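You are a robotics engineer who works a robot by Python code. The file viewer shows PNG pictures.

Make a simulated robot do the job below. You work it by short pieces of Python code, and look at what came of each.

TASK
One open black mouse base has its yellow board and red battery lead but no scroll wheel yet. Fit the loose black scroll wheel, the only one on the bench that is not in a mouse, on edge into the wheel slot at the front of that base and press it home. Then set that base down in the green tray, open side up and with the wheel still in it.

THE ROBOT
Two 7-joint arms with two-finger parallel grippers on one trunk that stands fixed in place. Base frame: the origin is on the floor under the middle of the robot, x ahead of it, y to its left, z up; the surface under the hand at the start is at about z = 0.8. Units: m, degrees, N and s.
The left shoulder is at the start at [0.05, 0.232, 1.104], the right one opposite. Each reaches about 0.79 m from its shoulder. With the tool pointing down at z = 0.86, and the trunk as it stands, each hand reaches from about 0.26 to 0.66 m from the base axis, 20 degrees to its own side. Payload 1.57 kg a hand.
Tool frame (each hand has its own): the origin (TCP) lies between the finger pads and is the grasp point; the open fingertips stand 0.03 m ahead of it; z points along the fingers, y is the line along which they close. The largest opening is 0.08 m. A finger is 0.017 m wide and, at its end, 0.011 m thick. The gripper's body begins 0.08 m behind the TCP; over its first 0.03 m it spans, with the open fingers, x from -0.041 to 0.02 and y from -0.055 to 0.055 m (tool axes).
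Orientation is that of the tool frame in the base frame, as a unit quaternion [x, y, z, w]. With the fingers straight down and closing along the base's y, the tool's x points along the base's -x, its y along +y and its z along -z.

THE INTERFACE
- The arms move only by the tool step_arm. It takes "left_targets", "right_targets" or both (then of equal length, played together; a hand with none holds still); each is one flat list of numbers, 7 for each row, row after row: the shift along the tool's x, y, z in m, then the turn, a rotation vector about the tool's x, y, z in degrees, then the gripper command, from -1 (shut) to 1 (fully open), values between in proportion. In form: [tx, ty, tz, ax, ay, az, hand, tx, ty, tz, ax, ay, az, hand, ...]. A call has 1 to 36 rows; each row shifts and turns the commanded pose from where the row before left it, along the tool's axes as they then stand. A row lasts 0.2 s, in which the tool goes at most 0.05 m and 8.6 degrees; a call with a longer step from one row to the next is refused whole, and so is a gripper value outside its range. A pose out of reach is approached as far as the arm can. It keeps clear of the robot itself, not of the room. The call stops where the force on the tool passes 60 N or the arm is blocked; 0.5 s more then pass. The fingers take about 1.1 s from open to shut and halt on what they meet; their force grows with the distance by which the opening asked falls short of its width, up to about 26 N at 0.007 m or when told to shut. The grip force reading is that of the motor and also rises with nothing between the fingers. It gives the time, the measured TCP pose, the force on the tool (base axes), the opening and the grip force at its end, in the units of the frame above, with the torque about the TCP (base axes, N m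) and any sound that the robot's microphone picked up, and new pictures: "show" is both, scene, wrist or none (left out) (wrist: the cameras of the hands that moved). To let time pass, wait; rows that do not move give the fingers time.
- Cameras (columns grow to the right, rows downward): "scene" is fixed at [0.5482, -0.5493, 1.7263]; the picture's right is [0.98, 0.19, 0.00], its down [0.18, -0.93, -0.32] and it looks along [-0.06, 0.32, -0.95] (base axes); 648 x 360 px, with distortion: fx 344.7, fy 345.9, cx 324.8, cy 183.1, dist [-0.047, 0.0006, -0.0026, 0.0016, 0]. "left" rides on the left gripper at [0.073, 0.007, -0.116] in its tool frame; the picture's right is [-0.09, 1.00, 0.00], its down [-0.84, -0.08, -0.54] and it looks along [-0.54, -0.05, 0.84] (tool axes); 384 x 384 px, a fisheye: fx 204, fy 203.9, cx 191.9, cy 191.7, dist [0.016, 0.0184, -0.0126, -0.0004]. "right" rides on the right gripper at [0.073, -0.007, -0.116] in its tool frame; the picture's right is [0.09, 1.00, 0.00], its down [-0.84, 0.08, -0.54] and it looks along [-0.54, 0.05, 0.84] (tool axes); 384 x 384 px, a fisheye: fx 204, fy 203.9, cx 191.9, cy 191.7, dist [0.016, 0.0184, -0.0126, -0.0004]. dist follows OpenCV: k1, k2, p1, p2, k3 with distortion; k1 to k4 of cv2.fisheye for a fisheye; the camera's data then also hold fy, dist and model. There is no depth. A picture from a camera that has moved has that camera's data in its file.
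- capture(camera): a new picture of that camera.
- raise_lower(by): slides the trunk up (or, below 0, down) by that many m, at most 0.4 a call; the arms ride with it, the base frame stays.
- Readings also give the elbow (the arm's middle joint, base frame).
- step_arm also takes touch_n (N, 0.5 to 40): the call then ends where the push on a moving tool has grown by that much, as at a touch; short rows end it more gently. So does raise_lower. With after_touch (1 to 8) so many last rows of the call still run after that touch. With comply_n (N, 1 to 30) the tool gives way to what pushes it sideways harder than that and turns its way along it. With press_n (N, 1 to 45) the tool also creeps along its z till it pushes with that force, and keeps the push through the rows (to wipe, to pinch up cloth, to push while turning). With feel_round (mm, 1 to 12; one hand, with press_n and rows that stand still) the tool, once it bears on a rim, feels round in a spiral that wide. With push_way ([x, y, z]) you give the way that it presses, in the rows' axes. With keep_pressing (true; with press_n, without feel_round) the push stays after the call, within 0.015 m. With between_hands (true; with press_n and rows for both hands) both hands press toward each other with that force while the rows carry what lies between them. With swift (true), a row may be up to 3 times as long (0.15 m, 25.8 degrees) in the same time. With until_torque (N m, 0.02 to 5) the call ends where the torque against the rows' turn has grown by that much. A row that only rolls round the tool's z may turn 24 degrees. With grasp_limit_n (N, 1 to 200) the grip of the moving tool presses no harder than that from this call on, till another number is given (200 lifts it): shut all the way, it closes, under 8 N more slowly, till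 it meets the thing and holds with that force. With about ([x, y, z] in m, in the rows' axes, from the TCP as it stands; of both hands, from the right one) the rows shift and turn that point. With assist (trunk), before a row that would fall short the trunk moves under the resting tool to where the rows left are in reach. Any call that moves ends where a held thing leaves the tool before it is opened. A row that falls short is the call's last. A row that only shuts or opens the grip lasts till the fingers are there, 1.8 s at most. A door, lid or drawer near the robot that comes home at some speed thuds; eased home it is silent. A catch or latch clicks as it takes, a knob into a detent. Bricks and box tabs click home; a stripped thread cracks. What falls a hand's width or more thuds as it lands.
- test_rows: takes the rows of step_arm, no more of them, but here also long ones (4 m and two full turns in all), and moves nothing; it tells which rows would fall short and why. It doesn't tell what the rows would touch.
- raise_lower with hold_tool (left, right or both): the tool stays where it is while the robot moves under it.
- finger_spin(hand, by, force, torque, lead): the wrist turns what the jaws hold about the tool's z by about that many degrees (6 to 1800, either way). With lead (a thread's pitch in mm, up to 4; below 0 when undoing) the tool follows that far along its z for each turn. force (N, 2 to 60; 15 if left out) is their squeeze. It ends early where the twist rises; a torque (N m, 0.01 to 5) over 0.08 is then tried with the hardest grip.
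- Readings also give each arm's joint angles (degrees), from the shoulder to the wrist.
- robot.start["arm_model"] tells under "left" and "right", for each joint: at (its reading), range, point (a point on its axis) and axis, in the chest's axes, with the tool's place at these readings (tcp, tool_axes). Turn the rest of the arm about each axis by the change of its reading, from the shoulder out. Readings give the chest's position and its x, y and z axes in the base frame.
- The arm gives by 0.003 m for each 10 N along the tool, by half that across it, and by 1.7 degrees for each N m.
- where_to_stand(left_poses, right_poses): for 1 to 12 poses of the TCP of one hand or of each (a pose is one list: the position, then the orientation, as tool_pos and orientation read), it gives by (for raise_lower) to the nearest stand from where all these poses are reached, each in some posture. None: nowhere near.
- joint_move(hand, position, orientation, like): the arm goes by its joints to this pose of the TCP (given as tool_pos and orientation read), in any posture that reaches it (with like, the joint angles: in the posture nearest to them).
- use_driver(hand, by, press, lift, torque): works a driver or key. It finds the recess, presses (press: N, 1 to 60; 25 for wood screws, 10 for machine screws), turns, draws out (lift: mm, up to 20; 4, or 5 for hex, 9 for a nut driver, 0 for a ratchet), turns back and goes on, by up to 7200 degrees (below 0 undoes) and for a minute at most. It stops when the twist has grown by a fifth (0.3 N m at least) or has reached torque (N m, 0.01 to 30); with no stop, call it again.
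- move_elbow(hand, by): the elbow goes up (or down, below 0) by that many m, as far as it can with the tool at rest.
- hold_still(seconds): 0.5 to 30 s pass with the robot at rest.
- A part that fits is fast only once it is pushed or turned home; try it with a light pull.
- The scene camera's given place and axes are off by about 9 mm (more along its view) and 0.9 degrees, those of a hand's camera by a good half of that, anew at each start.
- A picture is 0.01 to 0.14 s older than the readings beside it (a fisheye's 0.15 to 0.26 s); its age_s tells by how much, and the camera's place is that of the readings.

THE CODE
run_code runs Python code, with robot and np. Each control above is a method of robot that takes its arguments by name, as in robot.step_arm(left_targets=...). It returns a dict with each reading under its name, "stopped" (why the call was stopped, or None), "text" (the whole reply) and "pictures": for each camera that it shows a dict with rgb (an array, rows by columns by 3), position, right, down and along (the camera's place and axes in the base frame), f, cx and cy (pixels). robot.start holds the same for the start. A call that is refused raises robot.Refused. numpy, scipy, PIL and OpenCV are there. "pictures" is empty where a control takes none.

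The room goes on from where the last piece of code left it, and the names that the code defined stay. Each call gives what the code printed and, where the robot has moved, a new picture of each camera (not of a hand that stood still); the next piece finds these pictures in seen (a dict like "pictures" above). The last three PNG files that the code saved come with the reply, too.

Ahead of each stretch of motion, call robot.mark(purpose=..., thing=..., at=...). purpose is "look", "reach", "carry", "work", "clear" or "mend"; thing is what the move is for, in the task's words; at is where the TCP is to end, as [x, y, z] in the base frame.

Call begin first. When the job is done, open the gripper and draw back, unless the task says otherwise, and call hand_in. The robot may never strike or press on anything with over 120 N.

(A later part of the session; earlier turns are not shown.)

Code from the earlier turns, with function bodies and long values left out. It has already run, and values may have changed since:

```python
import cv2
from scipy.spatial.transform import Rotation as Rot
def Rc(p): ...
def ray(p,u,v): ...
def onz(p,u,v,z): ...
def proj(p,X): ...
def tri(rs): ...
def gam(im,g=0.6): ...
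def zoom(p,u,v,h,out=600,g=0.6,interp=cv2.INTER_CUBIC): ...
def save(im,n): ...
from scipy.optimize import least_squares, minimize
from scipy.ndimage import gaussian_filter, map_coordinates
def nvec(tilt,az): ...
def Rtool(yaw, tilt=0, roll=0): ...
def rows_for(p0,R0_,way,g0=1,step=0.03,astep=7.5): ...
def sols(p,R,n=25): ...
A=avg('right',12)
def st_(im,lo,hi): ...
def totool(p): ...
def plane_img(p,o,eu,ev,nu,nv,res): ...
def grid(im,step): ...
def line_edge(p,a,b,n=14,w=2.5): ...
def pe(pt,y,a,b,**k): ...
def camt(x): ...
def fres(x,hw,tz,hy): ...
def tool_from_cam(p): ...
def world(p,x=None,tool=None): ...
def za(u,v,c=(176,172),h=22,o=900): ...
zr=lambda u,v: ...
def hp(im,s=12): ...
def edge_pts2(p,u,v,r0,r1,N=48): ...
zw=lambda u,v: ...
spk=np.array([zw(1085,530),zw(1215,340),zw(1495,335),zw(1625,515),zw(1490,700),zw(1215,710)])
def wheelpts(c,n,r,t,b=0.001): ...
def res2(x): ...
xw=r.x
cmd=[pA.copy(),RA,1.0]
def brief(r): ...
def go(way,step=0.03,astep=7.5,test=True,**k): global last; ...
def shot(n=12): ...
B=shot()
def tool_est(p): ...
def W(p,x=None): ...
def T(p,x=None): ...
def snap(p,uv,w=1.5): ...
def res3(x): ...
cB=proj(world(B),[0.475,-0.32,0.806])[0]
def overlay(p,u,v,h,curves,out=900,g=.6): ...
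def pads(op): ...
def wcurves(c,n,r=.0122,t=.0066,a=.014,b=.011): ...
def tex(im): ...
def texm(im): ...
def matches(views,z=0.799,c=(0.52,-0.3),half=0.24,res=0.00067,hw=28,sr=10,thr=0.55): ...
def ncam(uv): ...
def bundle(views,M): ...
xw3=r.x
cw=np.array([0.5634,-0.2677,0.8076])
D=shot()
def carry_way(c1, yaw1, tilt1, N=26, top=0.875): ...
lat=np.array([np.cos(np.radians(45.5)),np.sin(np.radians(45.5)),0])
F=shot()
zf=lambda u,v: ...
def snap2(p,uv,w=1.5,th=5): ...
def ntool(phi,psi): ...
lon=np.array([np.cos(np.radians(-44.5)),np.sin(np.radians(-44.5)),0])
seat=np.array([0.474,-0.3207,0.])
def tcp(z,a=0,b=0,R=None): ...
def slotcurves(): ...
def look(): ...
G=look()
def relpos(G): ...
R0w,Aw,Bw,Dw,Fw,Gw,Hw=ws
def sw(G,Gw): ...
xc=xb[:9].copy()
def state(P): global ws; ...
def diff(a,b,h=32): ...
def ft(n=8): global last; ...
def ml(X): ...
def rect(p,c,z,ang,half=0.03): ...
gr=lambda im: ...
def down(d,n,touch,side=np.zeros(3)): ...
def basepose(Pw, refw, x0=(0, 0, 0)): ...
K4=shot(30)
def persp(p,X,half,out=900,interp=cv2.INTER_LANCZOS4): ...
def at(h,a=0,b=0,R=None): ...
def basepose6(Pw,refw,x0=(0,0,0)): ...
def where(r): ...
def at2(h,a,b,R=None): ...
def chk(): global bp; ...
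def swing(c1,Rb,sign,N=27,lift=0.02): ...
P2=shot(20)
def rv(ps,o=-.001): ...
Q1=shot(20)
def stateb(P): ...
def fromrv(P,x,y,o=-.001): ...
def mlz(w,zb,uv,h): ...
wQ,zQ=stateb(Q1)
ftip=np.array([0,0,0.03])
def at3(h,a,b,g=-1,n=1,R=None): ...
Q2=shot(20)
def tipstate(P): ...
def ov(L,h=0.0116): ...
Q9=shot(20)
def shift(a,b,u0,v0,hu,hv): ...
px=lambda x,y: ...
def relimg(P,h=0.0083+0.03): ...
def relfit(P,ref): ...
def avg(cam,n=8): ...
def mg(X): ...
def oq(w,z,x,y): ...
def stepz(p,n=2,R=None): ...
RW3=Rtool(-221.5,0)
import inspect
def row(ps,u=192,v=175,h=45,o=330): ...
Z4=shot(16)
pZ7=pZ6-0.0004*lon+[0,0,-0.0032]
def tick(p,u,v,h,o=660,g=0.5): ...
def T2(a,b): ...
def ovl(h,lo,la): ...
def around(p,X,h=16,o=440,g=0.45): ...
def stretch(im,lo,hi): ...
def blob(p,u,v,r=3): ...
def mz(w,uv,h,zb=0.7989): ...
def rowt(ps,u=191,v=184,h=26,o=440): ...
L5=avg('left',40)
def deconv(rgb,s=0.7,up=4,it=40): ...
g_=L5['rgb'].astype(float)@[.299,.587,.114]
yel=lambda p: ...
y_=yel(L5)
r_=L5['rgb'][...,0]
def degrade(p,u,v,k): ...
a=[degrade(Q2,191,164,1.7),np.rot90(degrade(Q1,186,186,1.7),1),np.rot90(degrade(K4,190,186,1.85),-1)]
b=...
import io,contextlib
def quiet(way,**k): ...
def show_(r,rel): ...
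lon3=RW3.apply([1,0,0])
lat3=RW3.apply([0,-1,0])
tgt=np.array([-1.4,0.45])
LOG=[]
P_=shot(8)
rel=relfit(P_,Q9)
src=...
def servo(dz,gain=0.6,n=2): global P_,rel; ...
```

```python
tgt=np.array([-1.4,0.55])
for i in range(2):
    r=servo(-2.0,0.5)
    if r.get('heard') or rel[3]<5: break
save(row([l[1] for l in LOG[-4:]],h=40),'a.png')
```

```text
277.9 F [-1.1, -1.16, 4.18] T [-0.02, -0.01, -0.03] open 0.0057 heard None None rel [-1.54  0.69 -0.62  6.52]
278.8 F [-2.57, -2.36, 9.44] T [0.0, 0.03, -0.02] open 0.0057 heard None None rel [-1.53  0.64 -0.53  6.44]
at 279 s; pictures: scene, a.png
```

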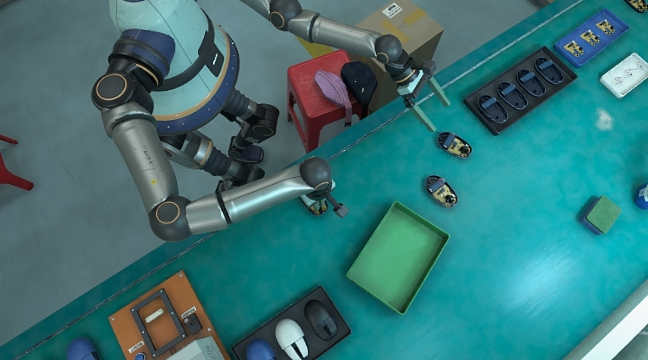

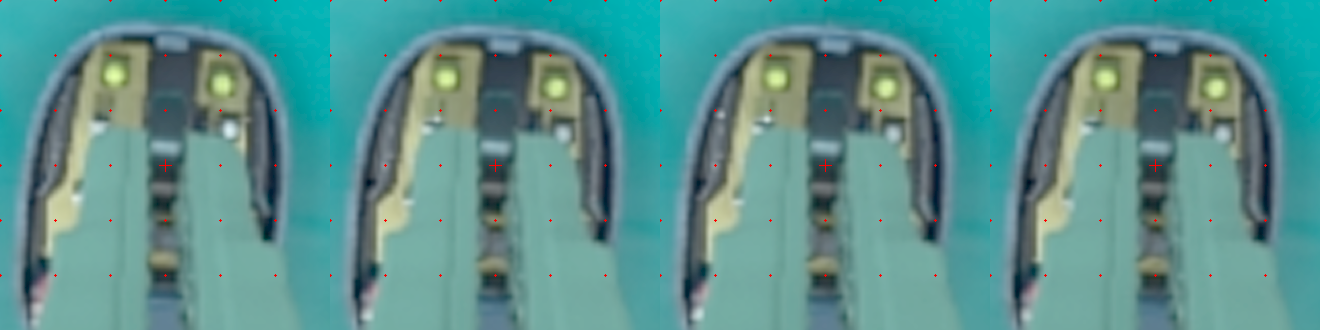

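```python
AA1=P_;relAA1=rel.copy();pAA=cmd[0].copy()
pAB=pAA+[0,0,0.0045+0.016]
robot.mark(purpose='mend',thing='scroll wheel',at=[float(x) for x in pAB])
r,AA2=quiet([(pAA+[0,0,0.005],RW3,-1,2),(pAB,RW3,-1,2),(pAB,RW3,-1,1)]);relAA2=relfit2(AA2,Q9,[-1.4,0.5,-.5,22.5]);show_(r,relAA2)
RX=RW3*Rot.from_euler('z',-180,degrees=True)
rows=[0,0,0,0,0,-20,-1]*9
print(robot.test_rows(right_targets=rows)['text'])
last=robot.step_arm(right_targets=rows+[0,0,0,0,0,0,-1]);cmd[1]=RX;brief(last)
AB1=shot(16)
save(np.hstack([tick(AA2,191,165,45),tick(AB1,191,150,45)]),'a.png')
```

```text
280.0 F [0.5, 0.1, 0.8] T [-0.02, 0.01, -0.03] open 0.0057 heard None None rel [-1.66  0.06 -0.54 21.11]
every row is in reach
stopped: None | pos [ 0.4815 -0.304   0.8731] d_cmd(mm) [-1.293   0.2347  3.4   ] rot err [ 0.01  0.36 -0.08]
clock: 282.2
right_contact_force: [0.6, -0.7, 0.7]
right_wrist_torque: [-0.02, -0.04, 0.04]
right_opening: 0.0057
right_finger_force: 26.2
right_joint angles: [89.2, 53.5, -93.8, 89.8, -90.4, 85.6, -102.1]
right_elbow: [0.2428, -0.4568, 1.1026]
right joints allow a turn about the tool's z of: [270.0, -70.0]
chest position: [0.0, -0.0005, 1.1088]
cam-derived d_cmd [-1.5381 -0.4781  1.0334] [-0.02  0.27 -0.24]
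at 282 s; pictures: scene, right, a.png
```

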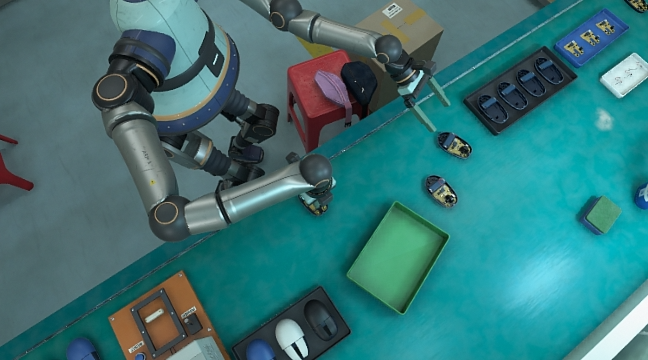

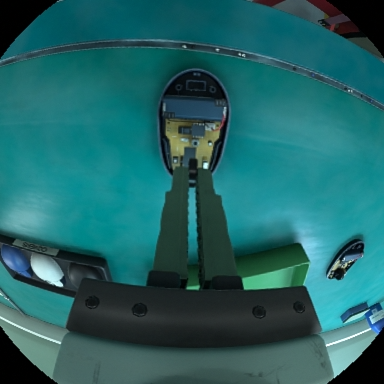

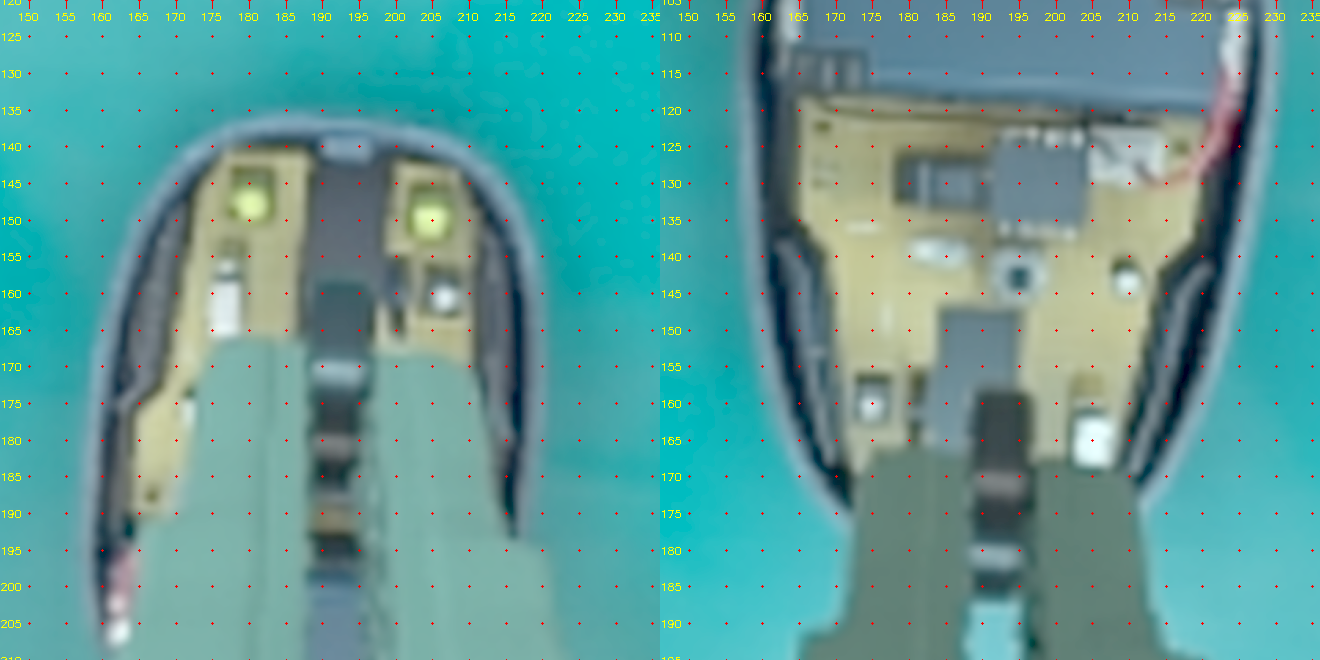

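```python
vs=[A,D,F,G,P2,Z4,AA1,AA2,AB1];M=matches(vs)
with contextlib.redirect_stdout(io.StringIO()): xA,wsA=bundle(vs,M)
zbA=xA[9]/1000;print(xA[:10],[sum(1 for m in M if 8 in m[:2])])
wZ4,wAA1,wAA2,wAB1=wsA[-4:]
def m3(X): m=ml(X);m[2]=(X[2]-zbA)*1000;return m.round(2)
mid_=[ray(wZ4,*blob(Z4,204.5,153.6,2)),ray(wAA2,*blob(AA2,206.6,160.7,2)),ray(wAB1,*blob(AB1,175,160.2,2))]
X,e=tri(mid_[1:]);print('mid',m3(X),e);hm=m3(X)[2]
for nm_,w,p,a,b,m_ in [('Z4',wZ4,Z4,(180.3,141.7),(202.7,143.7),(204.5,153.6)),('AA2',wAA2,AA2,(180.2,147.8),(204.7,149.9),(206.6,160.7))]:
    print(nm_,mz(w,blob(p,*a),10.6,zbA),mz(w,blob(p,*b),10.6,zbA),'mid',mz(w,blob(p,*m_,2),hm,zbA))
print('AA2 enc',mz(wAA2,(177.1,158.3),19,zbA),mz(wAA2,(176.7,165.6),19,zbA),mz(wAA2,(174.8,162),19,zbA),mz(wAA2,(178.9,162.2),19,zbA))
print('AB1 enc',mz(wAB1,(205,161.8),19,zbA),mz(wAB1,(202.6,165),19,zbA),mz(wAB1,(207.4,165),19,zbA),'slot',mz(wAB1,(183.9,148),5.5,zbA),mz(wAB1,(195,149),5.5,zbA),mz(wAB1,(189.5,146.8),5.5,zbA))
ua=blob(AA1,177.8,153.8);ub=blob(AA1,204.3,156.2);sa,sb=onz(wAA1,*ua,zbA+.0106),onz(wAA1,*ub,zbA+.0106);print('AA1',m3(sa),m3(sb))
for w in (wAA1,wAA2,wAB1):
    t,R=w['tool'];print('tip',m3(t+R.apply(ftip)),'z',R.apply([0,0,1]))
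# wheel centre in tool frame from its front silhouette and the contact height
Tq=T(AA1,xA)
t,R=wAA1['tool'];zc=(t[2]-(zbA+0.0206));print('axle z in tool',zc)
gg=AB1['rgb'].astype(float).mean(2)[154:163,191:195].mean(1);print(gg.round())
lv=(gg[0]+gg[-1])/2;k=np.where(gg<lv)[0][0];ve=154+k-1+(gg[k-1]-lv)/(gg[k-1]-gg[k]);print(ve)
o,d=ray(Tq,192.8,ve);n_=np.array([d[2],0,-d[0]]);n_/=np.linalg.norm(n_)
xw_=(n_@o-0.01225-n_[2]*zc)/n_[0];cT=np.array([xw_,0,zc]);print('wheel in tool',cT)
print('faces',[onz(Tq,u_,171,zc-0.011)[1] for u_ in (188.8,196.8)])
for w in (wAA1,wAA2,wAB1):
    t,R=w['tool'];print('wheel',m3(t+R.apply(cT)))
```

```text
[-17.065    0.9081  43.7726  -0.4113  -0.0711  -0.1457   6.0263  31.2277  29.2162 808.9052] [449]
mid [-4.2   6.28  7.28] [0.0001, 0.0001]
Z4 [ 3.77 24.65] [4.61 8.83] mid [-4.13  5.7 ]
AA2 [ 3.61 25.28] [4.56 9.46] mid [-4.21  6.36]
AA2 enc [-0.24 26.37] [-5.23 26.05] [-2.93 27.5 ] [-2.71 24.96]
AB1 enc [-10.53  25.43] [-8.18 24.24] [-8.52 27.23] slot [-13.16  11.66] [-13.23  19.14] [-14.41  15.3 ]
AA1 [ 3.81 25.33 10.6 ] [ 4.66  9.24 10.6 ]
tip [-4.88 17.17 21.24] z [ 0.0033  0.0006 -1.    ]
tip [-4.87 16.76 32.04] z [ 0.0005  0.0006 -1.    ]
tip [-6.06 17.49 32.1 ] z [-0.0037  0.0006 -1.    ]
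axle z in tool 0.030638453636018248
[65. 67. 70. 63. 46. 23. 18. 18. 18.]
158.1770072992701
wheel in tool [-0.0019  0.      0.0306]
faces [np.float64(-0.0023573662020620226), np.float64(0.001667735096504342)]
wheel [-6.78 17.07 20.6 ]
wheel [-6.78 16.66 31.4 ]
wheel [-4.15 17.51 31.46]
at 282 s; pictures: none, as the robot has not moved
```

```python
from collections import Counter
print(Counter((m[0],m[1]) for m in M))
for ij in sorted(set((m[0],m[1]) for m in M)):
    d_=np.array([m[5:7] for m in M if (m[0],m[1])==ij]);print(ij,len(d_),np.median(d_,0).round(2),d_.std(0).round(2))
M2=[m for m in M if not (m[0]>=5 and m[1]<8)]
xA,wsA=bundle(vs,M2)
print(xc)
```

```text
Counter({(5, 7): 207, (5, 6): 187, (6, 7): 187, (2, 3): 124, (2, 5): 98, (2, 7): 97, (3, 5): 96, (3, 7): 96, (6, 8): 96, (7, 8): 95, (2, 6): 92, (5, 8): 91, (3, 6): 87, (0, 7): 86, (0, 5): 85, (4, 5): 83, (0, 6): 82, (0, 2): 77, (4, 7): 75, (0, 3): 70, (4, 6): 65, (2, 8): 43, (3, 8): 43, (0, 1): 42, (1, 4): 39, (1, 5): 38, (1, 7): 37, (0, 4): 34, (1, 6): 34, (4, 8): 31, (0, 8): 30, (1, 8): 20, (2, 4): 17, (1, 2): 16, (1, 3): 16, (3, 4): 15})
(0, 1) 42 [-0.82  1.58] [1.21 0.84]
(0, 2) 77 [-0.66 -0.61] [0.35 0.42]
(0, 3) 70 [-0.22 -0.2 ] [0.83 0.55]
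(0, 4) 34 [-3.7   1.19] [1.41 1.16]
(0, 5) 85 [-1.4   1.11] [0.49 1.44]
(0, 6) 82 [-0.18  1.2 ] [1.95 0.86]
(0, 7) 86 [-0.94  1.14] [0.88 1.01]
(0, 8) 30 [ 3.58 -0.82] [4.06 2.52]
(1, 2) 16 [-1.14 -2.35] [0.51 0.93]
(1, 3) 16 [-1.1  -1.77] [0.43 0.79]
(1, 4) 39 [-2.95 -1.55] [0.78 0.37]
(1, 5) 38 [-0.53  1.48] [0.76 1.03]
(1, 6) 34 [-1.09 -1.28] [0.58 0.37]
(1, 7) 37 [-0.75  0.29] [0.48 0.61]
(1, 8) 20 [-3.67  1.77] [3.97 3.18]
(2, 3) 124 [0.22 0.34] [0.73 0.5 ]
(2, 4) 17 [-1.25  2.16] [0.89 1.  ]
(2, 5) 98 [-0.46  0.79] [0.52 0.71]
(2, 6) 92 [1.45 1.82] [1.26 0.82]
(2, 7) 97 [-0.12  0.82] [0.4  0.62]
(2, 8) 43 [ 4.24 -1.22] [1.88 2.21]
(3, 4) 15 [-0.38  1.99] [0.77 0.7 ]
(3, 5) 96 [-0.65  0.47] [1.01 0.88]
(3, 6) 87 [1.3  1.55] [0.6  0.45]
(3, 7) 96 [-0.2   0.61] [0.68 0.63]
(3, 8) 43 [ 4.25 -2.03] [1.84 1.91]
(4, 5) 83 [3.   2.91] [1.53 2.25]
(4, 6) 65 [1.67 0.02] [0.83 0.52]
(4, 7) 75 [2.39 1.73] [1.14 1.57]
(4, 8) 31 [-1.42  4.53] [3.18 2.5 ]
(5, 6) 187 [0.63 0.33] [1.79 1.97]
(5, 7) 207 [ 0.11 -0.02] [0.59 0.74]
(5, 8) 91 [ 2.86 -0.68] [4.22 2.95]
(6, 7) 187 [-0.45 -0.29] [1.27 1.35]
(6, 8) 96 [ 0.38 -2.11] [3.24 3.99]
(7, 8) 95 [ 2.46 -0.92] [3.92 3.26]
cal [-12.7941   0.4442  35.5898  -0.413   -0.0692  -0.1435   6.4885  30.9502  31.4483 807.0269] 
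sd [2.7986 0.3338 5.3977 0.0439 0.0445 0.1081 0.3155 0.8255 1.4625 1.4979] 
poses [[ -5.67  -0.21  -7.42  -0.19   0.22   0.38]
 [-17.69  -8.87   8.62  -0.05   0.02  -0.  ]
 [ -2.54  -0.48  -1.45   0.03   0.07   0.21]
 [  3.83   5.45   3.61  -0.08   0.01   0.03]
 [ -0.13   0.31   5.61   0.07  -0.02  -0.13]
 [  0.42   0.32  -5.32  -0.04   0.04   0.02]
 [  0.4   -0.34   4.89  -0.01  -0.04  -0.04]
 [  0.35   0.04  -0.52   0.    -0.03  -0.  ]
 [  0.22   0.3   -0.17   0.02   0.    -2.13]] med res mm 0.15146883736788516
[ 3.7195 -1.3057  4.6345 -0.3331 -0.1591 -0.2247  8.2457 30.292  40.0026]
at 282 s; pictures: none, as the robot has not moved
```

```python
last=robot.hold_still(seconds=0.5)
AB1=shot(16)
def bundle2(views,M,zb=0.7989):
    te=[tool_est(v) for v in views];I=np.array([m[0] for m in M]);J=np.array([m[1] for m in M]);di=ncam([m[2] for m in M]);dj=ncam([m[3] for m in M])
    def cal(x): return np.r_[xc[:3],x[:3],xc[6:9]]
    def cams(x): return [world(v,cal(x),(te[k][0]+x[3+6*k:6+6*k]/1000,Rot.from_rotvec(np.radians(x[6+6*k:9+6*k]))*te[k][1])) for k,v in enumerate(views)]
    def f(x):
        cs=cams(x);O=np.array([c['position'] for c in cs]);RR=np.array([Rc(c) for c in cs])
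        def hit(I,d):
            D_=np.einsum('nij,nj->ni',RR[I],d);return O[I]+D_*((zb-O[I][:,2])/D_[:,2])[:,None]
        e=(hit(I,di)-hit(J,dj))[:,:2]*(0.36/(O[I][:,2]+O[J][:,2]-2*zb))[:,None]
        e=e.ravel()*1000/0.7;e=np.sign(e)*np.sqrt(np.log1p(e*e))
        return np.r_[e,(x[:3]-xc[3:6])/0.1,(x[3:].reshape(-1,6)/[.5,.5,.5,.1,.1,.1]).ravel()]
    r=least_squares(f,np.r_[xc[3:6],np.zeros(6*len(views))])
    print(r.x[:3].round(2),'\n',r.x[3:].reshape(-1,6).round(2),'med',np.median(np.abs(r.fun[:2*len(M)]))*.7)
    return cal(r.x),cams(r.x)
vs=[F,P2,AA1,AA2,AB1];M=matches(vs)
xA,wsA=bundle2(vs,M);zbA=0.7989
wAA1,wAA2,wAB1=wsA[-3:]
X,e=tri([ray(wAA2,*blob(AA2,206.6,160.7,2)),ray(wAB1,*blob(AB1,175,160.2,2))]);print('mid',m3(X),e);hm=m3(X)[2]
print('AA2',mz(wAA2,blob(AA2,180.2,147.8),10.6,zbA),mz(wAA2,blob(AA2,204.7,149.9),10.6,zbA))
print('AA2 enc',mz(wAA2,(177.1,158.3),19,zbA),mz(wAA2,(176.7,165.6),19,zbA),mz(wAA2,(174.8,162),19,zbA),mz(wAA2,(178.9,162.2),19,zbA))
sa,sb=onz(wAA1,*ua,zbA+.0106),onz(wAA1,*ub,zbA+.0106);print('AA1',m3(sa),m3(sb))
for w in (wAA1,wAA2,wAB1):
    t,R=w['tool'];print('tip',m3(t+R.apply(ftip)),'z',R.apply([0,0,1]))
Tq=T(AA1,xA);t,R=wAA1['tool'];zc=(t[2]-(zbA+0.0206));print('axle z in tool',zc)
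o,d=ray(Tq,192.8,ve);n_=np.array([d[2],0,-d[0]]);n_/=np.linalg.norm(n_)
xw_=(n_@o-0.01225-n_[2]*zc)/n_[0];cT=np.array([xw_,0,zc]);print('wheel in tool',cT)
print('faces',[onz(Tq,u_,171,zc-0.011)[1] for u_ in (188.8,196.8)])
for w in (wAA1,wAA2,wAB1):
    t,R=w['tool'];print('wheel',m3(t+R.apply(cT)))
save(np.hstack([tick(AA2,191,160,25),tick(AB1,191,155,25)]),'a.png')
```

```text
cam-derived d_cmd [-1.5757 -0.5044  1.0243] [-0.03  0.29 -0.24]
[-0.39 -0.08 -0.25] 
 [[ 0.    0.5  -1.28  0.08  0.08  0.22]
 [-0.06 -0.61  1.31  0.12 -0.03 -0.12]
 [ 0.07 -0.09  1.35 -0.03 -0.04 -0.04]
 [-0.03  0.15 -0.94  0.01  0.01 -0.  ]
 [ 0.02  0.05 -0.33  0.01  0.01 -0.08]] med 0.1594827381106999
mid [-3.97  2.12  9.75] [0.0001, 0.0001]
AA2 [ 5.24 28.06] [6.6 6. ]
AA2 enc [-1.58 29.58] [-8.69 29.11] [-5.41 31.18] [-5.1  27.56]
AA1 [ 5.38 28.11 10.6 ] [ 6.6   5.64 10.6 ]
tip [-5.32 17.06 26.88] z [ 0.003   0.0004 -1.    ]
tip [-5.29 16.5  41.61] z [-0.0001  0.0006 -1.    ]
tip [-6.   17.14 41.94] z [-0.004   0.0001 -1.    ]
axle z in tool 0.036281789862361524
wheel in tool [-0.0005  0.      0.0363]
faces [np.float64(-0.0026684309427858375), np.float64(0.00331824769021518)]
wheel [-5.84 17.05 20.6 ]
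wheel [-5.82 16.47 35.33]
wheel [-5.5  17.15 35.66]
at 283 s; pictures: scene, a.png
```

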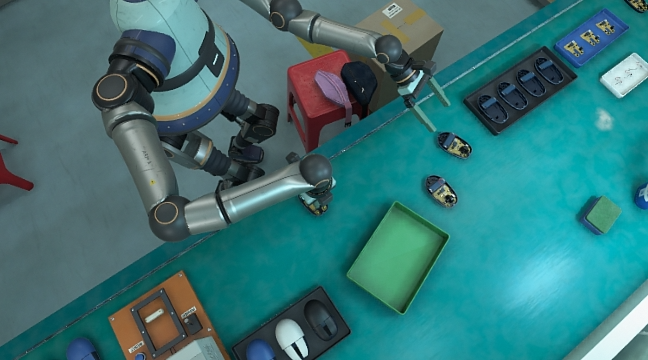

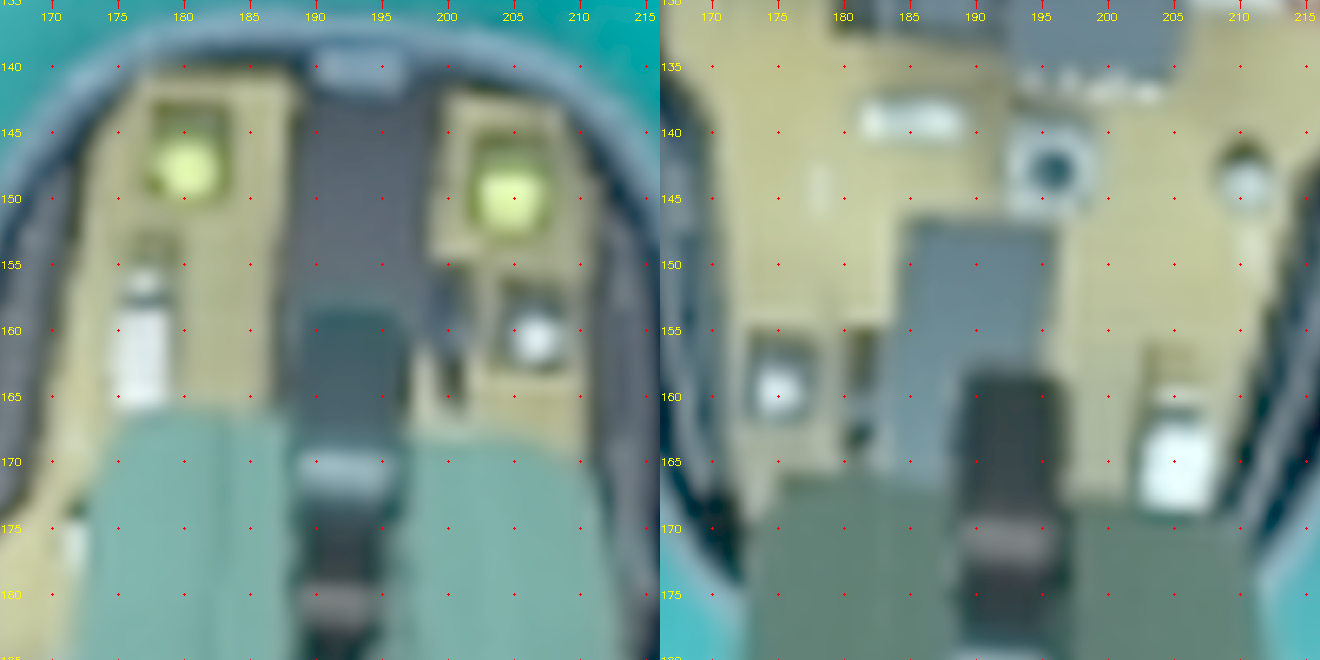

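```python
cT=np.array([-0.0003,0.0003,0.036])
O3_=seat-0.005*lon+0.01635*lat+[0,0,zbA];lonB=Rot.from_euler('z',3.2,degrees=True).apply(lon);latB=Rot.from_euler('z',3.2,degrees=True).apply(lat)
BM=np.c_[lonB,latB,[0,0,1]]
def hmap(b,a):
    if b<-41: return 20
    if abs(b)<4.5 and 10.5<a<15.5: return None
    if abs(a)>19+max(0,-b-8)*.33: return 9
    return 6.5
ptsB=np.array([(b,a,hmap(b,a)) for b in np.arange(-38,-7,.45) for a in np.arange(-33,33,.45) if (abs(a)>5.5 or b<-19) and hmap(b,a) is not None]+[(b,a,9) for b in np.arange(-7,8,.45) for a in np.r_[np.arange(-29,-20,.45),np.arange(20,29,.45)]]+[(b,a,9) for b in np.arange(-88,-68,.6) for a in np.arange(-28,28,.6)])/1000
def hpim(p):
    g=np.log(gaussian_filter(p['rgb'].astype(float)@[.299,.587,.114],.8)+15);return g-gaussian_filter(g,3)
smp=lambda I,c_,X_: map_coordinates(I,proj(c_,X_).T[::-1],order=3,mode='nearest')
refB=smp(hpim(AB1),wAB1,O3_+ptsB@BM.T)
xB=np.zeros(4)
def basefit(P,pts=None,ref=None,upd=True):
    global xB
    pts=ptsB if pts is None else pts;ref=refB if ref is None else ref
    c_=world(P,xA,(np.mean([tool_from_cam(P)[0]+[0,0,.001],P['tool'][0]-[0,0,.001]],0),tool_est(P)[1]));I=hpim(P)
    Mx=lambda x: Rot.from_euler('z',x[2],degrees=True).as_matrix()@BM
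    Ox=lambda x: O3_+BM@np.array([x[0],x[1],x[3]])/1000
    best=min((least_squares(lambda x:smp(I,c_,Ox(x)+pts@Mx(x).T)-ref,xB+[b0+.013,a0+.012,.011,.014],loss='soft_l1',f_scale=.1) for a0,b0 in((0,0),(1.2,1),(-1.2,-1))),key=lambda r:r.cost)
    x=best.x
    if upd: xB=x
    t,R=c_['tool'];wv=Mx(x).T@(t+R.apply(cT)-Ox(x))*1000;ax=Mx(x).T@R.apply([0,1,0]);ax*=np.sign(ax[1])
    P['fit']=(c_,Ox(x),Mx(x))
    return np.array([wv[0],wv[1],np.degrees(-ax[0]),wv[2]])
rel=basefit(AB1);print(rel,xB)
tgt=np.array([0.,0.])
def servo(dz,gain=0.7,n=2):
    global rel,P_
    e=(tgt-rel[:2])*gain/1000;p=cmd[0]+e[0]*lonB+e[1]*latB+[0,0,dz/1000]
    r,P_=quiet([(p,cmd[1],-1,n),(p,cmd[1],-1,2)])
    rel=basefit(P_);show_(r,rel);LOG.append((r,P_,rel.copy()));return r
robot.mark(purpose='carry',thing='scroll wheel',at=[float(x) for x in pZ7])
for i in range(8):
    r=servo(-3,0.8 if i==0 else 0.5)
    if r['right_mean force'][2]>1.2 or r.get('heard'): break
print(xB)
save(row([l[1] for l in LOG[-4:]],v=160,h=40),'a.png')
```

```text
[-0.6824  1.1278 -0.3885 35.9483] [-0.2854 -0.3998  0.0813  1.0625]
283.6 F [0.18, 0.11, 0.26] T [-0.01, 0.02, 0.03] open 0.0057 heard None None rel [ 0.12  0.48 -0.47 33.95]
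284.5 F [-0.15, -0.1, 0.03] T [0.0, 0.02, 0.01] open 0.0057 heard None None rel [-0.43 -0.34 -0.46 30.42]
285.4 F [0.11, -0.23, 0.2] T [0.0, 0.0, 0.02] open 0.0057 heard None None rel [ 0.96 -0.18 -0.46 27.4 ]
286.3 F [-0.21, -0.27, -0.01] T [0.01, -0.01, 0.0] open 0.0057 heard None None rel [-0.19 -0.87 -0.41 24.8 ]
287.2 F [-0.05, 0.01, -0.28] T [-0.02, 0.0, -0.03] open 0.0057 heard None None rel [ 0.28 -0.32 -0.44 21.65]
288.1 F [-0.97, -1.9, 4.49] T [-0.04, -0.02, -0.01] open 0.0057 heard None None rel [ 0.21 -0.23 -0.43 20.2 ]
[ 0.15   -0.0868  0.0772  0.1615]
at 288 s; pictures: scene, right, a.png
```

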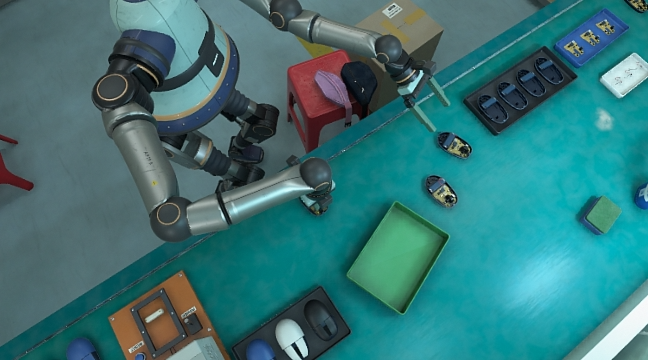

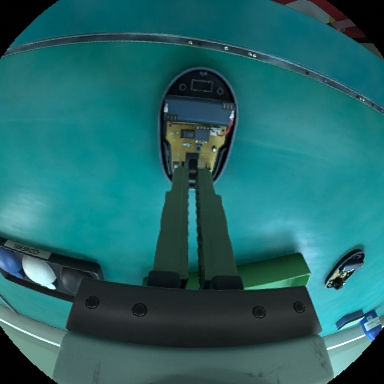

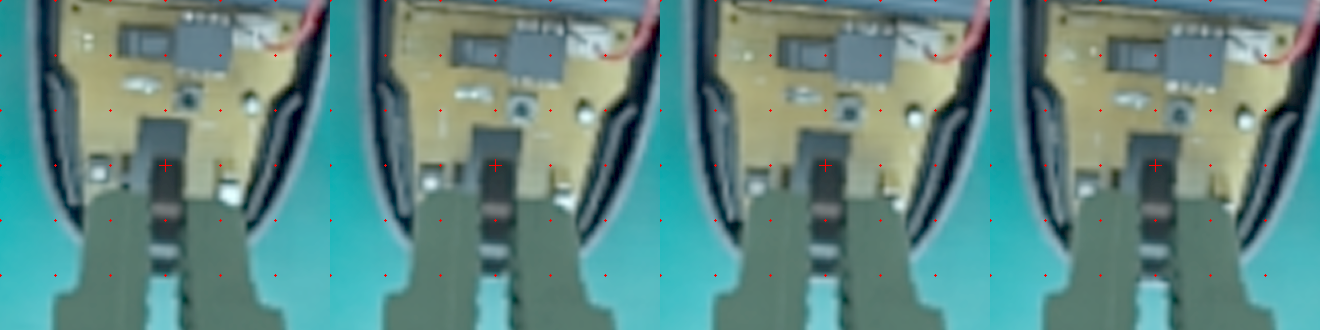

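```python
pAC=cmd[0].copy()
robot.mark(purpose='work',thing='scroll wheel',at=[float(x) for x in pZ7])
def push(dz,n=2):
    global rel,P_
    Fm=np.array(last['right_mean force']);c_=(Fm@latB*0.25+0.17*dz)*latB+(Fm@lonB*0.2)*lonB
    p=cmd[0]+c_/1000+[0,0,dz/1000]
    r,P_=quiet([(p,cmd[1],-1,n),(p,cmd[1],-1,2)])
    rel=basefit(P_);show_(r,rel);LOG.append((r,P_,rel.copy()));return r
for i in range(3):
    r=push(-2.2)
    if r.get('heard') or rel[3]<19 or r['right_opening']>0.0063: break
save(row([l[1] for l in LOG[-4:]],v=165,h=35),'a.png')
```

```text
289.0 F [1.16, -2.49, 5.84] T [-0.03, -0.08, -0.05] open 0.0057 heard None None rel [ 0.21 -0.24 -0.49 20.17]
289.9 F [-0.76, -1.45, 8.88] T [0.05, -0.04, -0.01] open 0.0057 heard None None rel [ 0.22 -0.25 -0.44 20.13]
290.8 F [0.39, 0.6, 12.1] T [0.16, -0.11, -0.04] open 0.0057 heard None None rel [ 0.24 -0.34 -0.39 19.89]
at 291 s; pictures: scene, a.png
```

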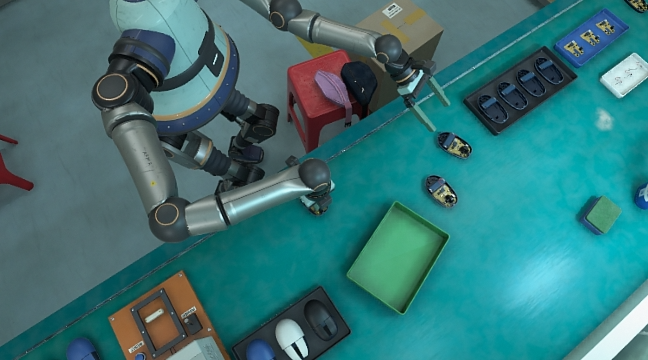

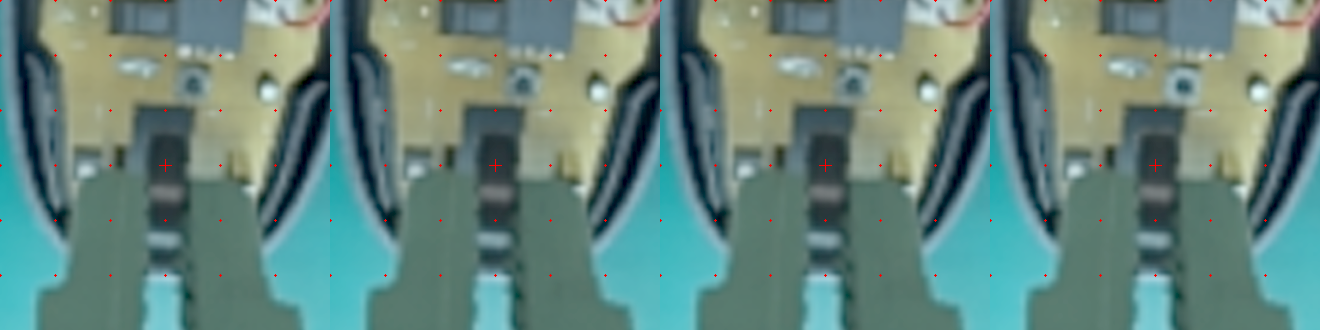

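```python
def push(dz,n=2):
    global rel,P_
    Fm=np.array(last['right_mean force']);c_=(Fm@latB*0.2+0.08*dz)*latB+(Fm@lonB*0.15)*lonB
    p=cmd[0]+c_/1000+[0,0,dz/1000]
    r,P_=quiet([(p,cmd[1],-1,n),(p,cmd[1],-1,2)])
    rel=basefit(P_);show_(r,rel);LOG.append((r,P_,rel.copy()));return r
for i in range(3):
    r=push(-2.0)
    if r.get('heard') or rel[3]<18.8 or r['right_opening']>0.0063: break
save(row([l[1] for l in LOG[-4:]],v=165,h=35),'a.png')
```

```text
291.7 F [-2.5, -0.82, 15.84] T [0.08, 0.0, 0.0] open 0.0058 heard None None rel [ 0.23 -0.57 -0.39 19.48]
292.6 F [-2.33, -1.6, 18.47] T [0.13, -0.11, 0.0] open 0.0058 heard None None rel [ 0.25 -0.75 -0.39 19.1 ]
293.5 F [-1.96, -0.89, 17.84] T [0.04, 0.01, -0.01] open 0.0066 heard None None rel [ 0.25 -1.55 -0.43 16.69]
at 294 s; pictures: scene, right, a.png
```

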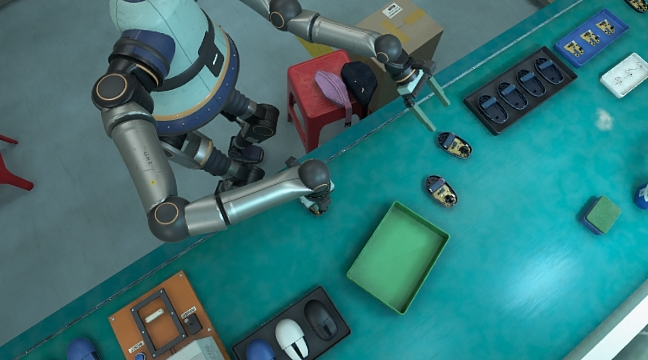

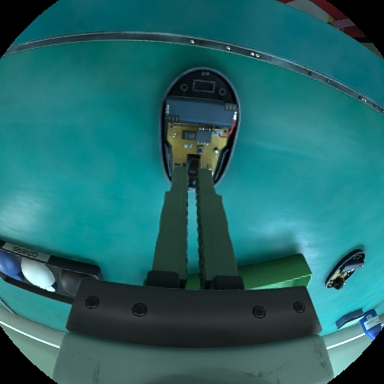

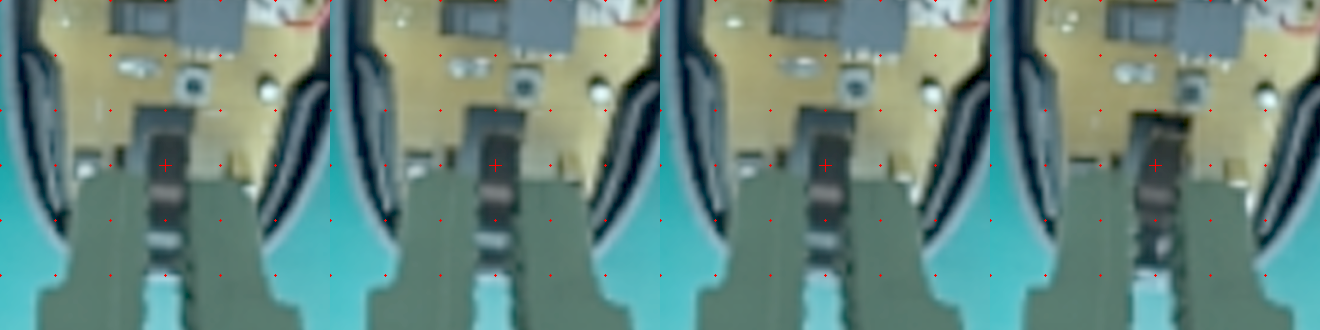

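```python
pAD=pAC+[0,0,0.006]
r,P_=quiet([(pAC,RX,-1,4),(pAD,RX,-1,2),(pAD,RX,-1,2)]);rel=basefit(P_);show_(r,rel);AC1=P_
save(np.hstack([tick(AB1,192,172,20,440),tick(LOG[-1][1],192,172,20,440),tick(AC1,192,172,20,440)]),'a.png')
print(xw,spk)
ims=[]
for w in (W(A),R0w,W(B)):
    im=persp(w,cB if np.ndim(cB)==1 and len(cB)==3 else cw,0.02,440);ims.append(stretch(im,0,110))
save(np.hstack(ims),'b.png')
print(cB,cw)
```

```text
295.2 F [-0.07, 0.0, 0.27] T [0.01, -0.01, -0.01] open 0.0058 heard None None rel [ 0.34 -0.59 -0.28 25.28]
[ 565.5655 -268.4546  808.6827   30.6544 -119.7506   12.2974    5.8013   -0.0918   -0.791     0.3257    1.6689   -2.9725   -0.0479    9.5197] [[218.0778  96.8444]
 [222.7     90.0889]
 [232.6556  89.9111]
 [237.2778  96.3111]
 [232.4778 102.8889]
 [222.7    103.2444]]
[140.6219 216.1044] [ 0.5634 -0.2677  0.8076]
at 295 s; pictures: scene, right, a.png, b.png
```

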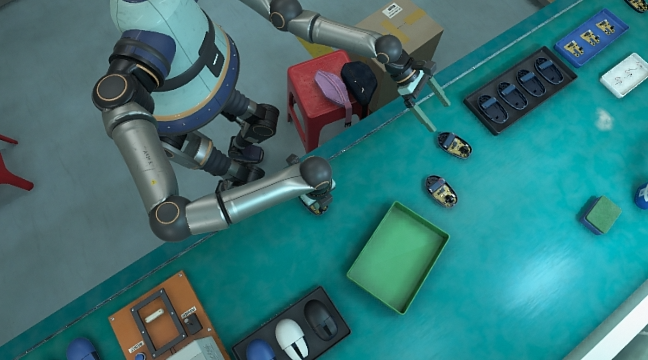

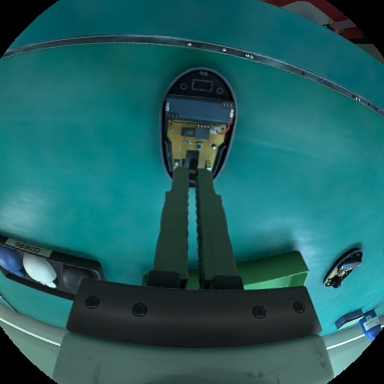

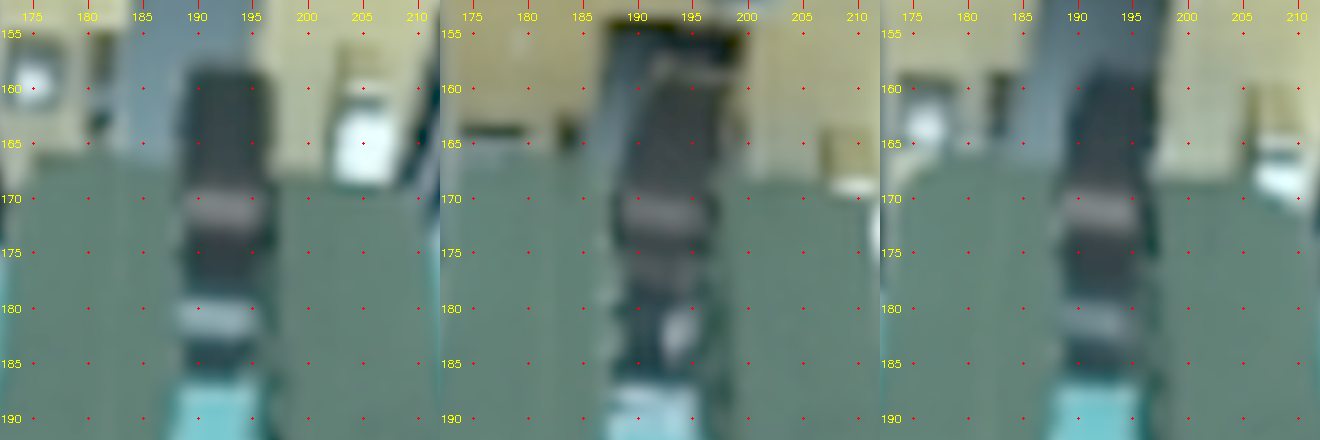

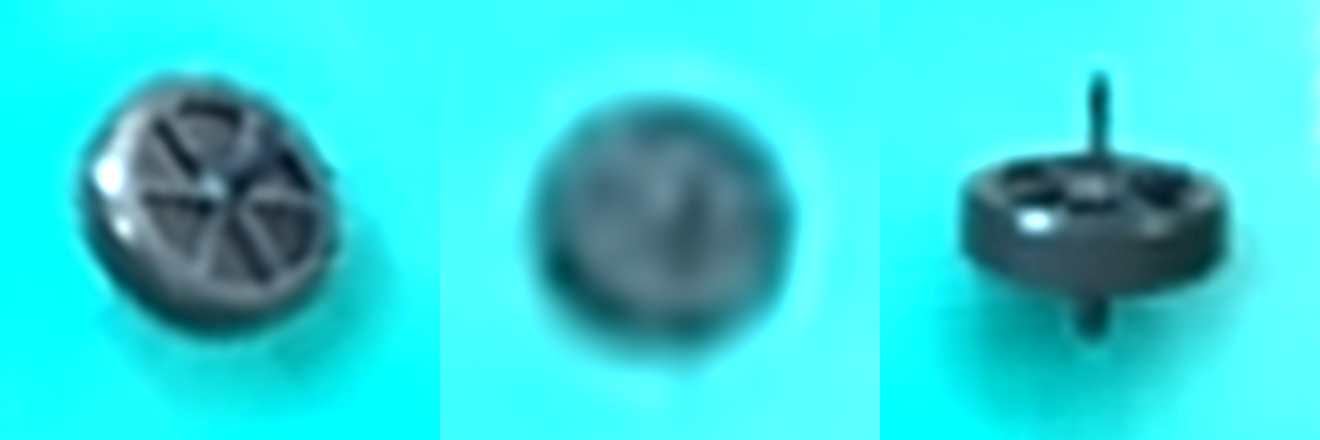

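```python
n0=nvec(*np.radians(xw[3:5])) if False else None
wA_=W(A)
import itertools
nn=nvec(xw[3],xw[4]);c_=xw[:3]/1000;print(nn)
e1=np.cross(nn,[0,0,1]);e1/=np.linalg.norm(e1);e2=np.cross(nn,e1);print(e1,e2)
pp_=[]
for uv in spk:
    o,d=ray(wA_,*uv);pp_.append(o+d*((c_+nn*.003-o)@nn)/(d@nn))
pp_=np.array(pp_);pp_-=pp_.mean(0);print(np.degrees(np.arctan2(pp_@e1,pp_@e2)).round(1),np.linalg.norm(pp_,axis=1))
```

```text
[-0.253  -0.4427  0.8603]
[-0.8682  0.4962  0.    ] [-0.4269 -0.7469 -0.5099]
[  84.9  142.7 -156.7  -96.8  -37.9   23.8] [0.0094 0.0096 0.0093 0.0095 0.0097 0.0096]
at 295 s; pictures: none, as the robot has not moved
```

```python
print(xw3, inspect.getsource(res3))
for nm_ in ('B','C','D'):
    R=globals()[nm_]['tool'][1];y=R.apply([0,1,0]);print(nm_,np.degrees(np.arctan2(y[1],y[0])),y[2],R.apply([0,0,1]))
nn=nvec(xw3[3],xw3[4]);print(nn)
e1=np.cross(nn,[0,0,1]);e1/=np.linalg.norm(e1);e2=np.cross(nn,e1)
pp_=[]
for uv in spk:
    o,d=ray(wA_,*uv);pp_.append(o+d*((c_+nn*.003-o)@nn)/(d@nn))
pp_=np.array(pp_);pp_-=pp_.mean(0);print(np.degrees(np.arctan2(pp_@e1,pp_@e2)).round(1),np.linalg.norm(pp_,axis=1))
# wheel face unwrapped
a_=(np.arange(500)-249.5)*0.00006;U,V=np.meshgrid(a_,a_)
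o,d=ray(wA_,*spk.mean(0));cf=o+d*((c_+nn*.003-o)@nn)/(d@nn)
uv=proj(wA_,cf+U.reshape(-1,1)*e1+V.reshape(-1,1)*e2).astype(np.float32).reshape(500,500,2)
im=stretch(cv2.remap(A['rgb'],uv[...,0],uv[...,1],cv2.INTER_LANCZOS4),0,90)
save(np.hstack([grid(im,50),stretch(zoom(B,188,161,18,500,1,cv2.INTER_LANCZOS4),0,90)]),'a.png')
```

```text
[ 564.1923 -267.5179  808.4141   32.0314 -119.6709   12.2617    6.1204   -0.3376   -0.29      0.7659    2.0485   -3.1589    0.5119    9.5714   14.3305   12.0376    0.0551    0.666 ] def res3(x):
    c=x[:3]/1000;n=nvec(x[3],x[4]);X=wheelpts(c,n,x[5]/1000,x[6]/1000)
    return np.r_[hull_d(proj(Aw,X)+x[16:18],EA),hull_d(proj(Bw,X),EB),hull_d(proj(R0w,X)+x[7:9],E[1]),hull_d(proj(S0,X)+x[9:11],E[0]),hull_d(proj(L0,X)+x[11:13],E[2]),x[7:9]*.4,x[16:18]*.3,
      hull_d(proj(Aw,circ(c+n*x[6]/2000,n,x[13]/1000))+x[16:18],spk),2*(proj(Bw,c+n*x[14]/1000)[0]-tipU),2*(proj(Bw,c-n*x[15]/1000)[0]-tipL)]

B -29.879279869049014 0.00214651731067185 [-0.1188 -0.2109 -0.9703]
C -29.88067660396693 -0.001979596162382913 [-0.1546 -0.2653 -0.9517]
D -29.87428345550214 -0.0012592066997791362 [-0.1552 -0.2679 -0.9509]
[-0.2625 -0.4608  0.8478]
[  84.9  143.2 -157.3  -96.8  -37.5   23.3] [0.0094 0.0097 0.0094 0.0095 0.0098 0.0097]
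at 295 s; pictures: a.png
```

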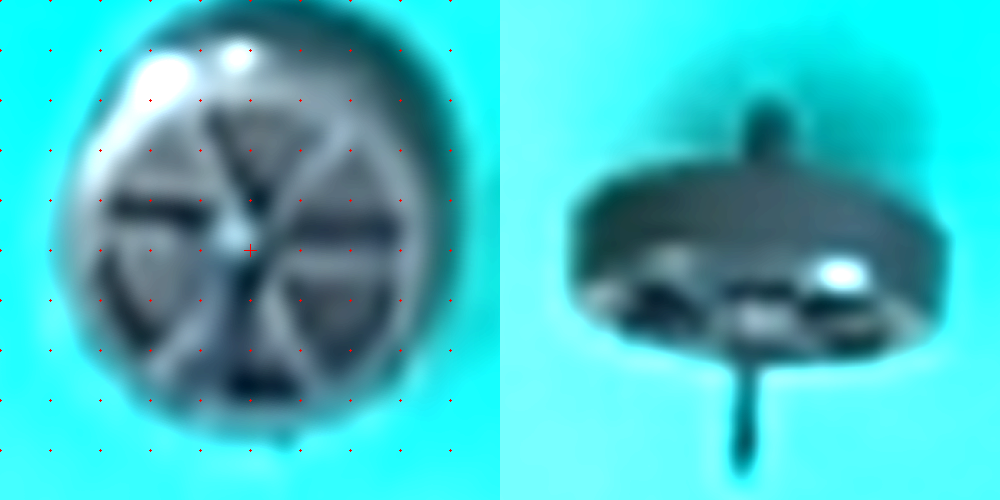

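```python
sp=np.sin(np.radians(83.3))*e1+np.cos(np.radians(83.3))*e2
RD=D['tool'][1];nT=RD.inv().apply(nn);sT=RD.inv().apply(sp);print(nT,sT)
for nm_ in ('G','I1','K2','K5','N2','N5','O1','O3','P2','P3'):
    R=globals()[nm_]['tool'][1]
    a=least_squares(lambda a:(R*Rot.from_euler('y',a[0],degrees=True)).apply(nT)[2],[0.]).x[0];R2=R*Rot.from_euler('y',a,degrees=True)
    n2,s2=R2.apply(nT),R2.apply(sT);s2*=np.sign(s2@lon)
    print(nm_,'in-finger',round(a,1),'n.lat',(n2@lat).round(2),'n.lon',(n2@lon).round(3),'front spoke up by',np.degrees(np.arcsin(s2[2])).round(1))
ims=[]
for w,cc_ in ((wQ,seat-0.00175*lon+0.00477*lat+[0,0,0.8133]),):
    for off_ in (0.0025,0.0035):
        a_=(np.arange(440)-219.5)*0.00007;U,V=np.meshgrid(a_,a_)
        uv=proj(w,cc_-off_*lat+U.reshape(-1,1)*lon-V.reshape(-1,1)*np.array([0,0,1.])).astype(np.float32).reshape(440,440,2)
        ims.append(grid(stretch(cv2.remap(w['rgb'],uv[...,0],uv[...,1],cv2.INTER_LANCZOS4),0,45),44))
ims.append(stretch(zoom(Q1,186,190,17,440,1,cv2.INTER_LANCZOS4),0,45))
save(np.hstack(ims),'a.png')
```

```text
[-0.7668  0.0008 -0.6419] [-0.0779 -0.9927  0.0917]
G in-finger -0.1 n.lat 1.0 n.lon -0.002 front spoke up by -7.3
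I1 in-finger -0.2 n.lat 1.0 n.lon -0.004 front spoke up by -7.2
K2 in-finger -0.3 n.lat 1.0 n.lon -0.001 front spoke up by -6.5
K5 in-finger -0.2 n.lat 1.0 n.lon -0.014 front spoke up by 1.0
N2 in-finger -2.8 n.lat 1.0 n.lon -0.017 front spoke up by 0.0
N5 in-finger -3.0 n.lat 1.0 n.lon -0.009 front spoke up by 0.2
O1 in-finger -5.0 n.lat 1.0 n.lon -0.002 front spoke up by -0.0
O3 in-finger -6.0 n.lat 1.0 n.lon -0.006 front spoke up by -1.2
P2 in-finger -5.0 n.lat -1.0 n.lon 0.01 front spoke up by 11.9
P3 in-finger -5.0 n.lat -1.0 n.lon 0.01 front spoke up by 11.9
at 295 s; pictures: a.png
```

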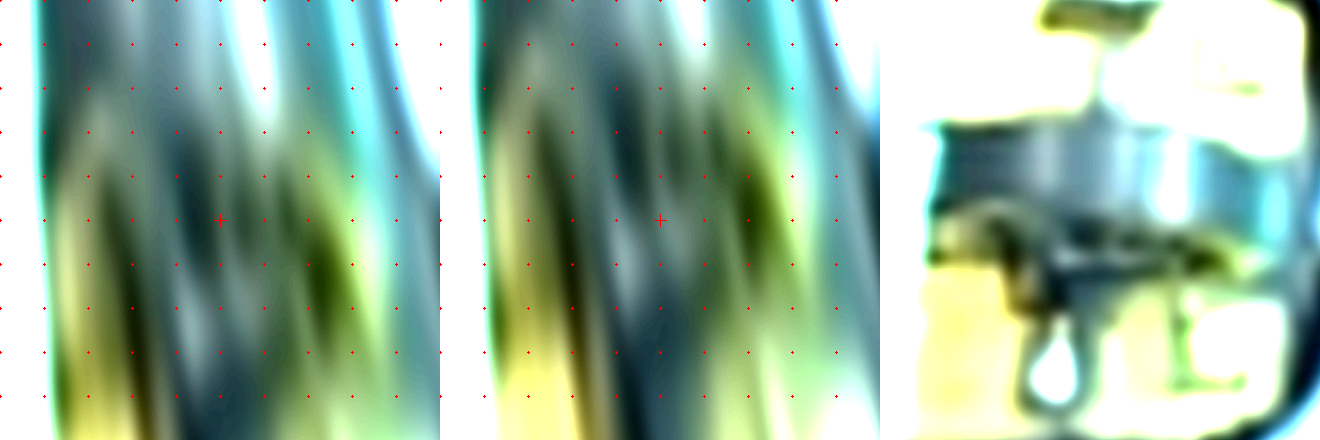

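```python
def redge(p,v,u0=192):
    g=p['rgb'].astype(float).mean(2)[v];d0=g[u0-1:u0+3].min();out=[]
    for s in(-1,1):
        seg=g[u0+1::s][:9];bg=seg[7];k=np.where(seg>(bg+d0)/2)[0][0];out.append(u0+1+s*(k-1+((bg+d0)/2-seg[k-1])/(seg[k]-seg[k-1])))
    return np.round(out,2)
for v in (160,162,164,166):print(v,redge(AB1,v),redge(LOG[-9][1],v),redge(AC1,v))
for p in (AB1,LOG[-9][1],AC1):
    g=p['rgb'].astype(float).mean(2);print(g[154:163,192:195].mean(1).round(),g[183:190,191:194].mean(1).round(),blob(p,192.3,171,4))
print(xB)
def Rsp(th,lean=0,R=None): return Rot.from_rotvec(np.radians(th)*latB)*Rot.from_rotvec(np.radians(lean)*lonB)*(RX if R is None else R)
def arc(cw_,th0,th1,lean0,lean1,R=None,cw1=None,g=-1,da=7.5):
    n=max(1,int(np.ceil(abs(th1-th0)/da)));cw1=cw_ if cw1 is None else cw1;way=[]
    for k in range(1,n+1):
        Rk=Rsp(th0+(th1-th0)*k/n,lean0+(lean1-lean0)*k/n,R);way.append((cw_+(cw1-cw_)*k/n-Rk.apply(cT),Rk,g,1))
    return way
cwn=cmd[0]+cmd[1].apply(cT)
for th in (30,40,-45,-60):
    rows=rows_for(cmd[0],cmd[1],arc(cwn,0,th,0,-3,cw1=cwn+[0,0,.006]),-1);print(th,Rsp(th).apply([0,0,-1])@BM,robot.test_rows(right_targets=rows)['text'])
```

```text
160 [188.82 197.05] [188.76 197.78] [189.75 197.67]
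162 [188.26 197.18] [188.19 197.43] [188.94 197.81]
164 [187.88 197.21] [187.82 197.43] [188.66 197.54]
166 [188.15 196.89] [188.18 197.33] [188.62 197.17]
[66. 67. 70. 61. 42. 20. 16. 16. 17.] [ 38.  20.  19.  31.  69. 127. 127.] (np.float64(190.89880952380952), np.float64(171.05059523809524))
[37. 38. 38. 38. 34. 19. 14. 15. 15.] [ 37.  20.  19.  31.  69. 126. 119.] (np.float64(191.50393700787401), np.float64(170.8503937007874))
[39. 39. 41. 39. 31. 20. 15. 15. 15.] [ 37.  23.  19.  26.  58. 112. 120.] (np.float64(190.1609756097561), np.float64(171.28780487804877))
[-0.4763  1.1333 -0.0895 -0.4434]
30 [ 0.5   -0.     0.866] every row is in reach
40 [ 0.6428 -0.      0.766 ] every row is in reach
-45 [-0.7071 -0.      0.7071] every row is in reach
-60 [-0.866 -0.     0.5  ] every row is in reach
at 295 s; pictures: scene
```

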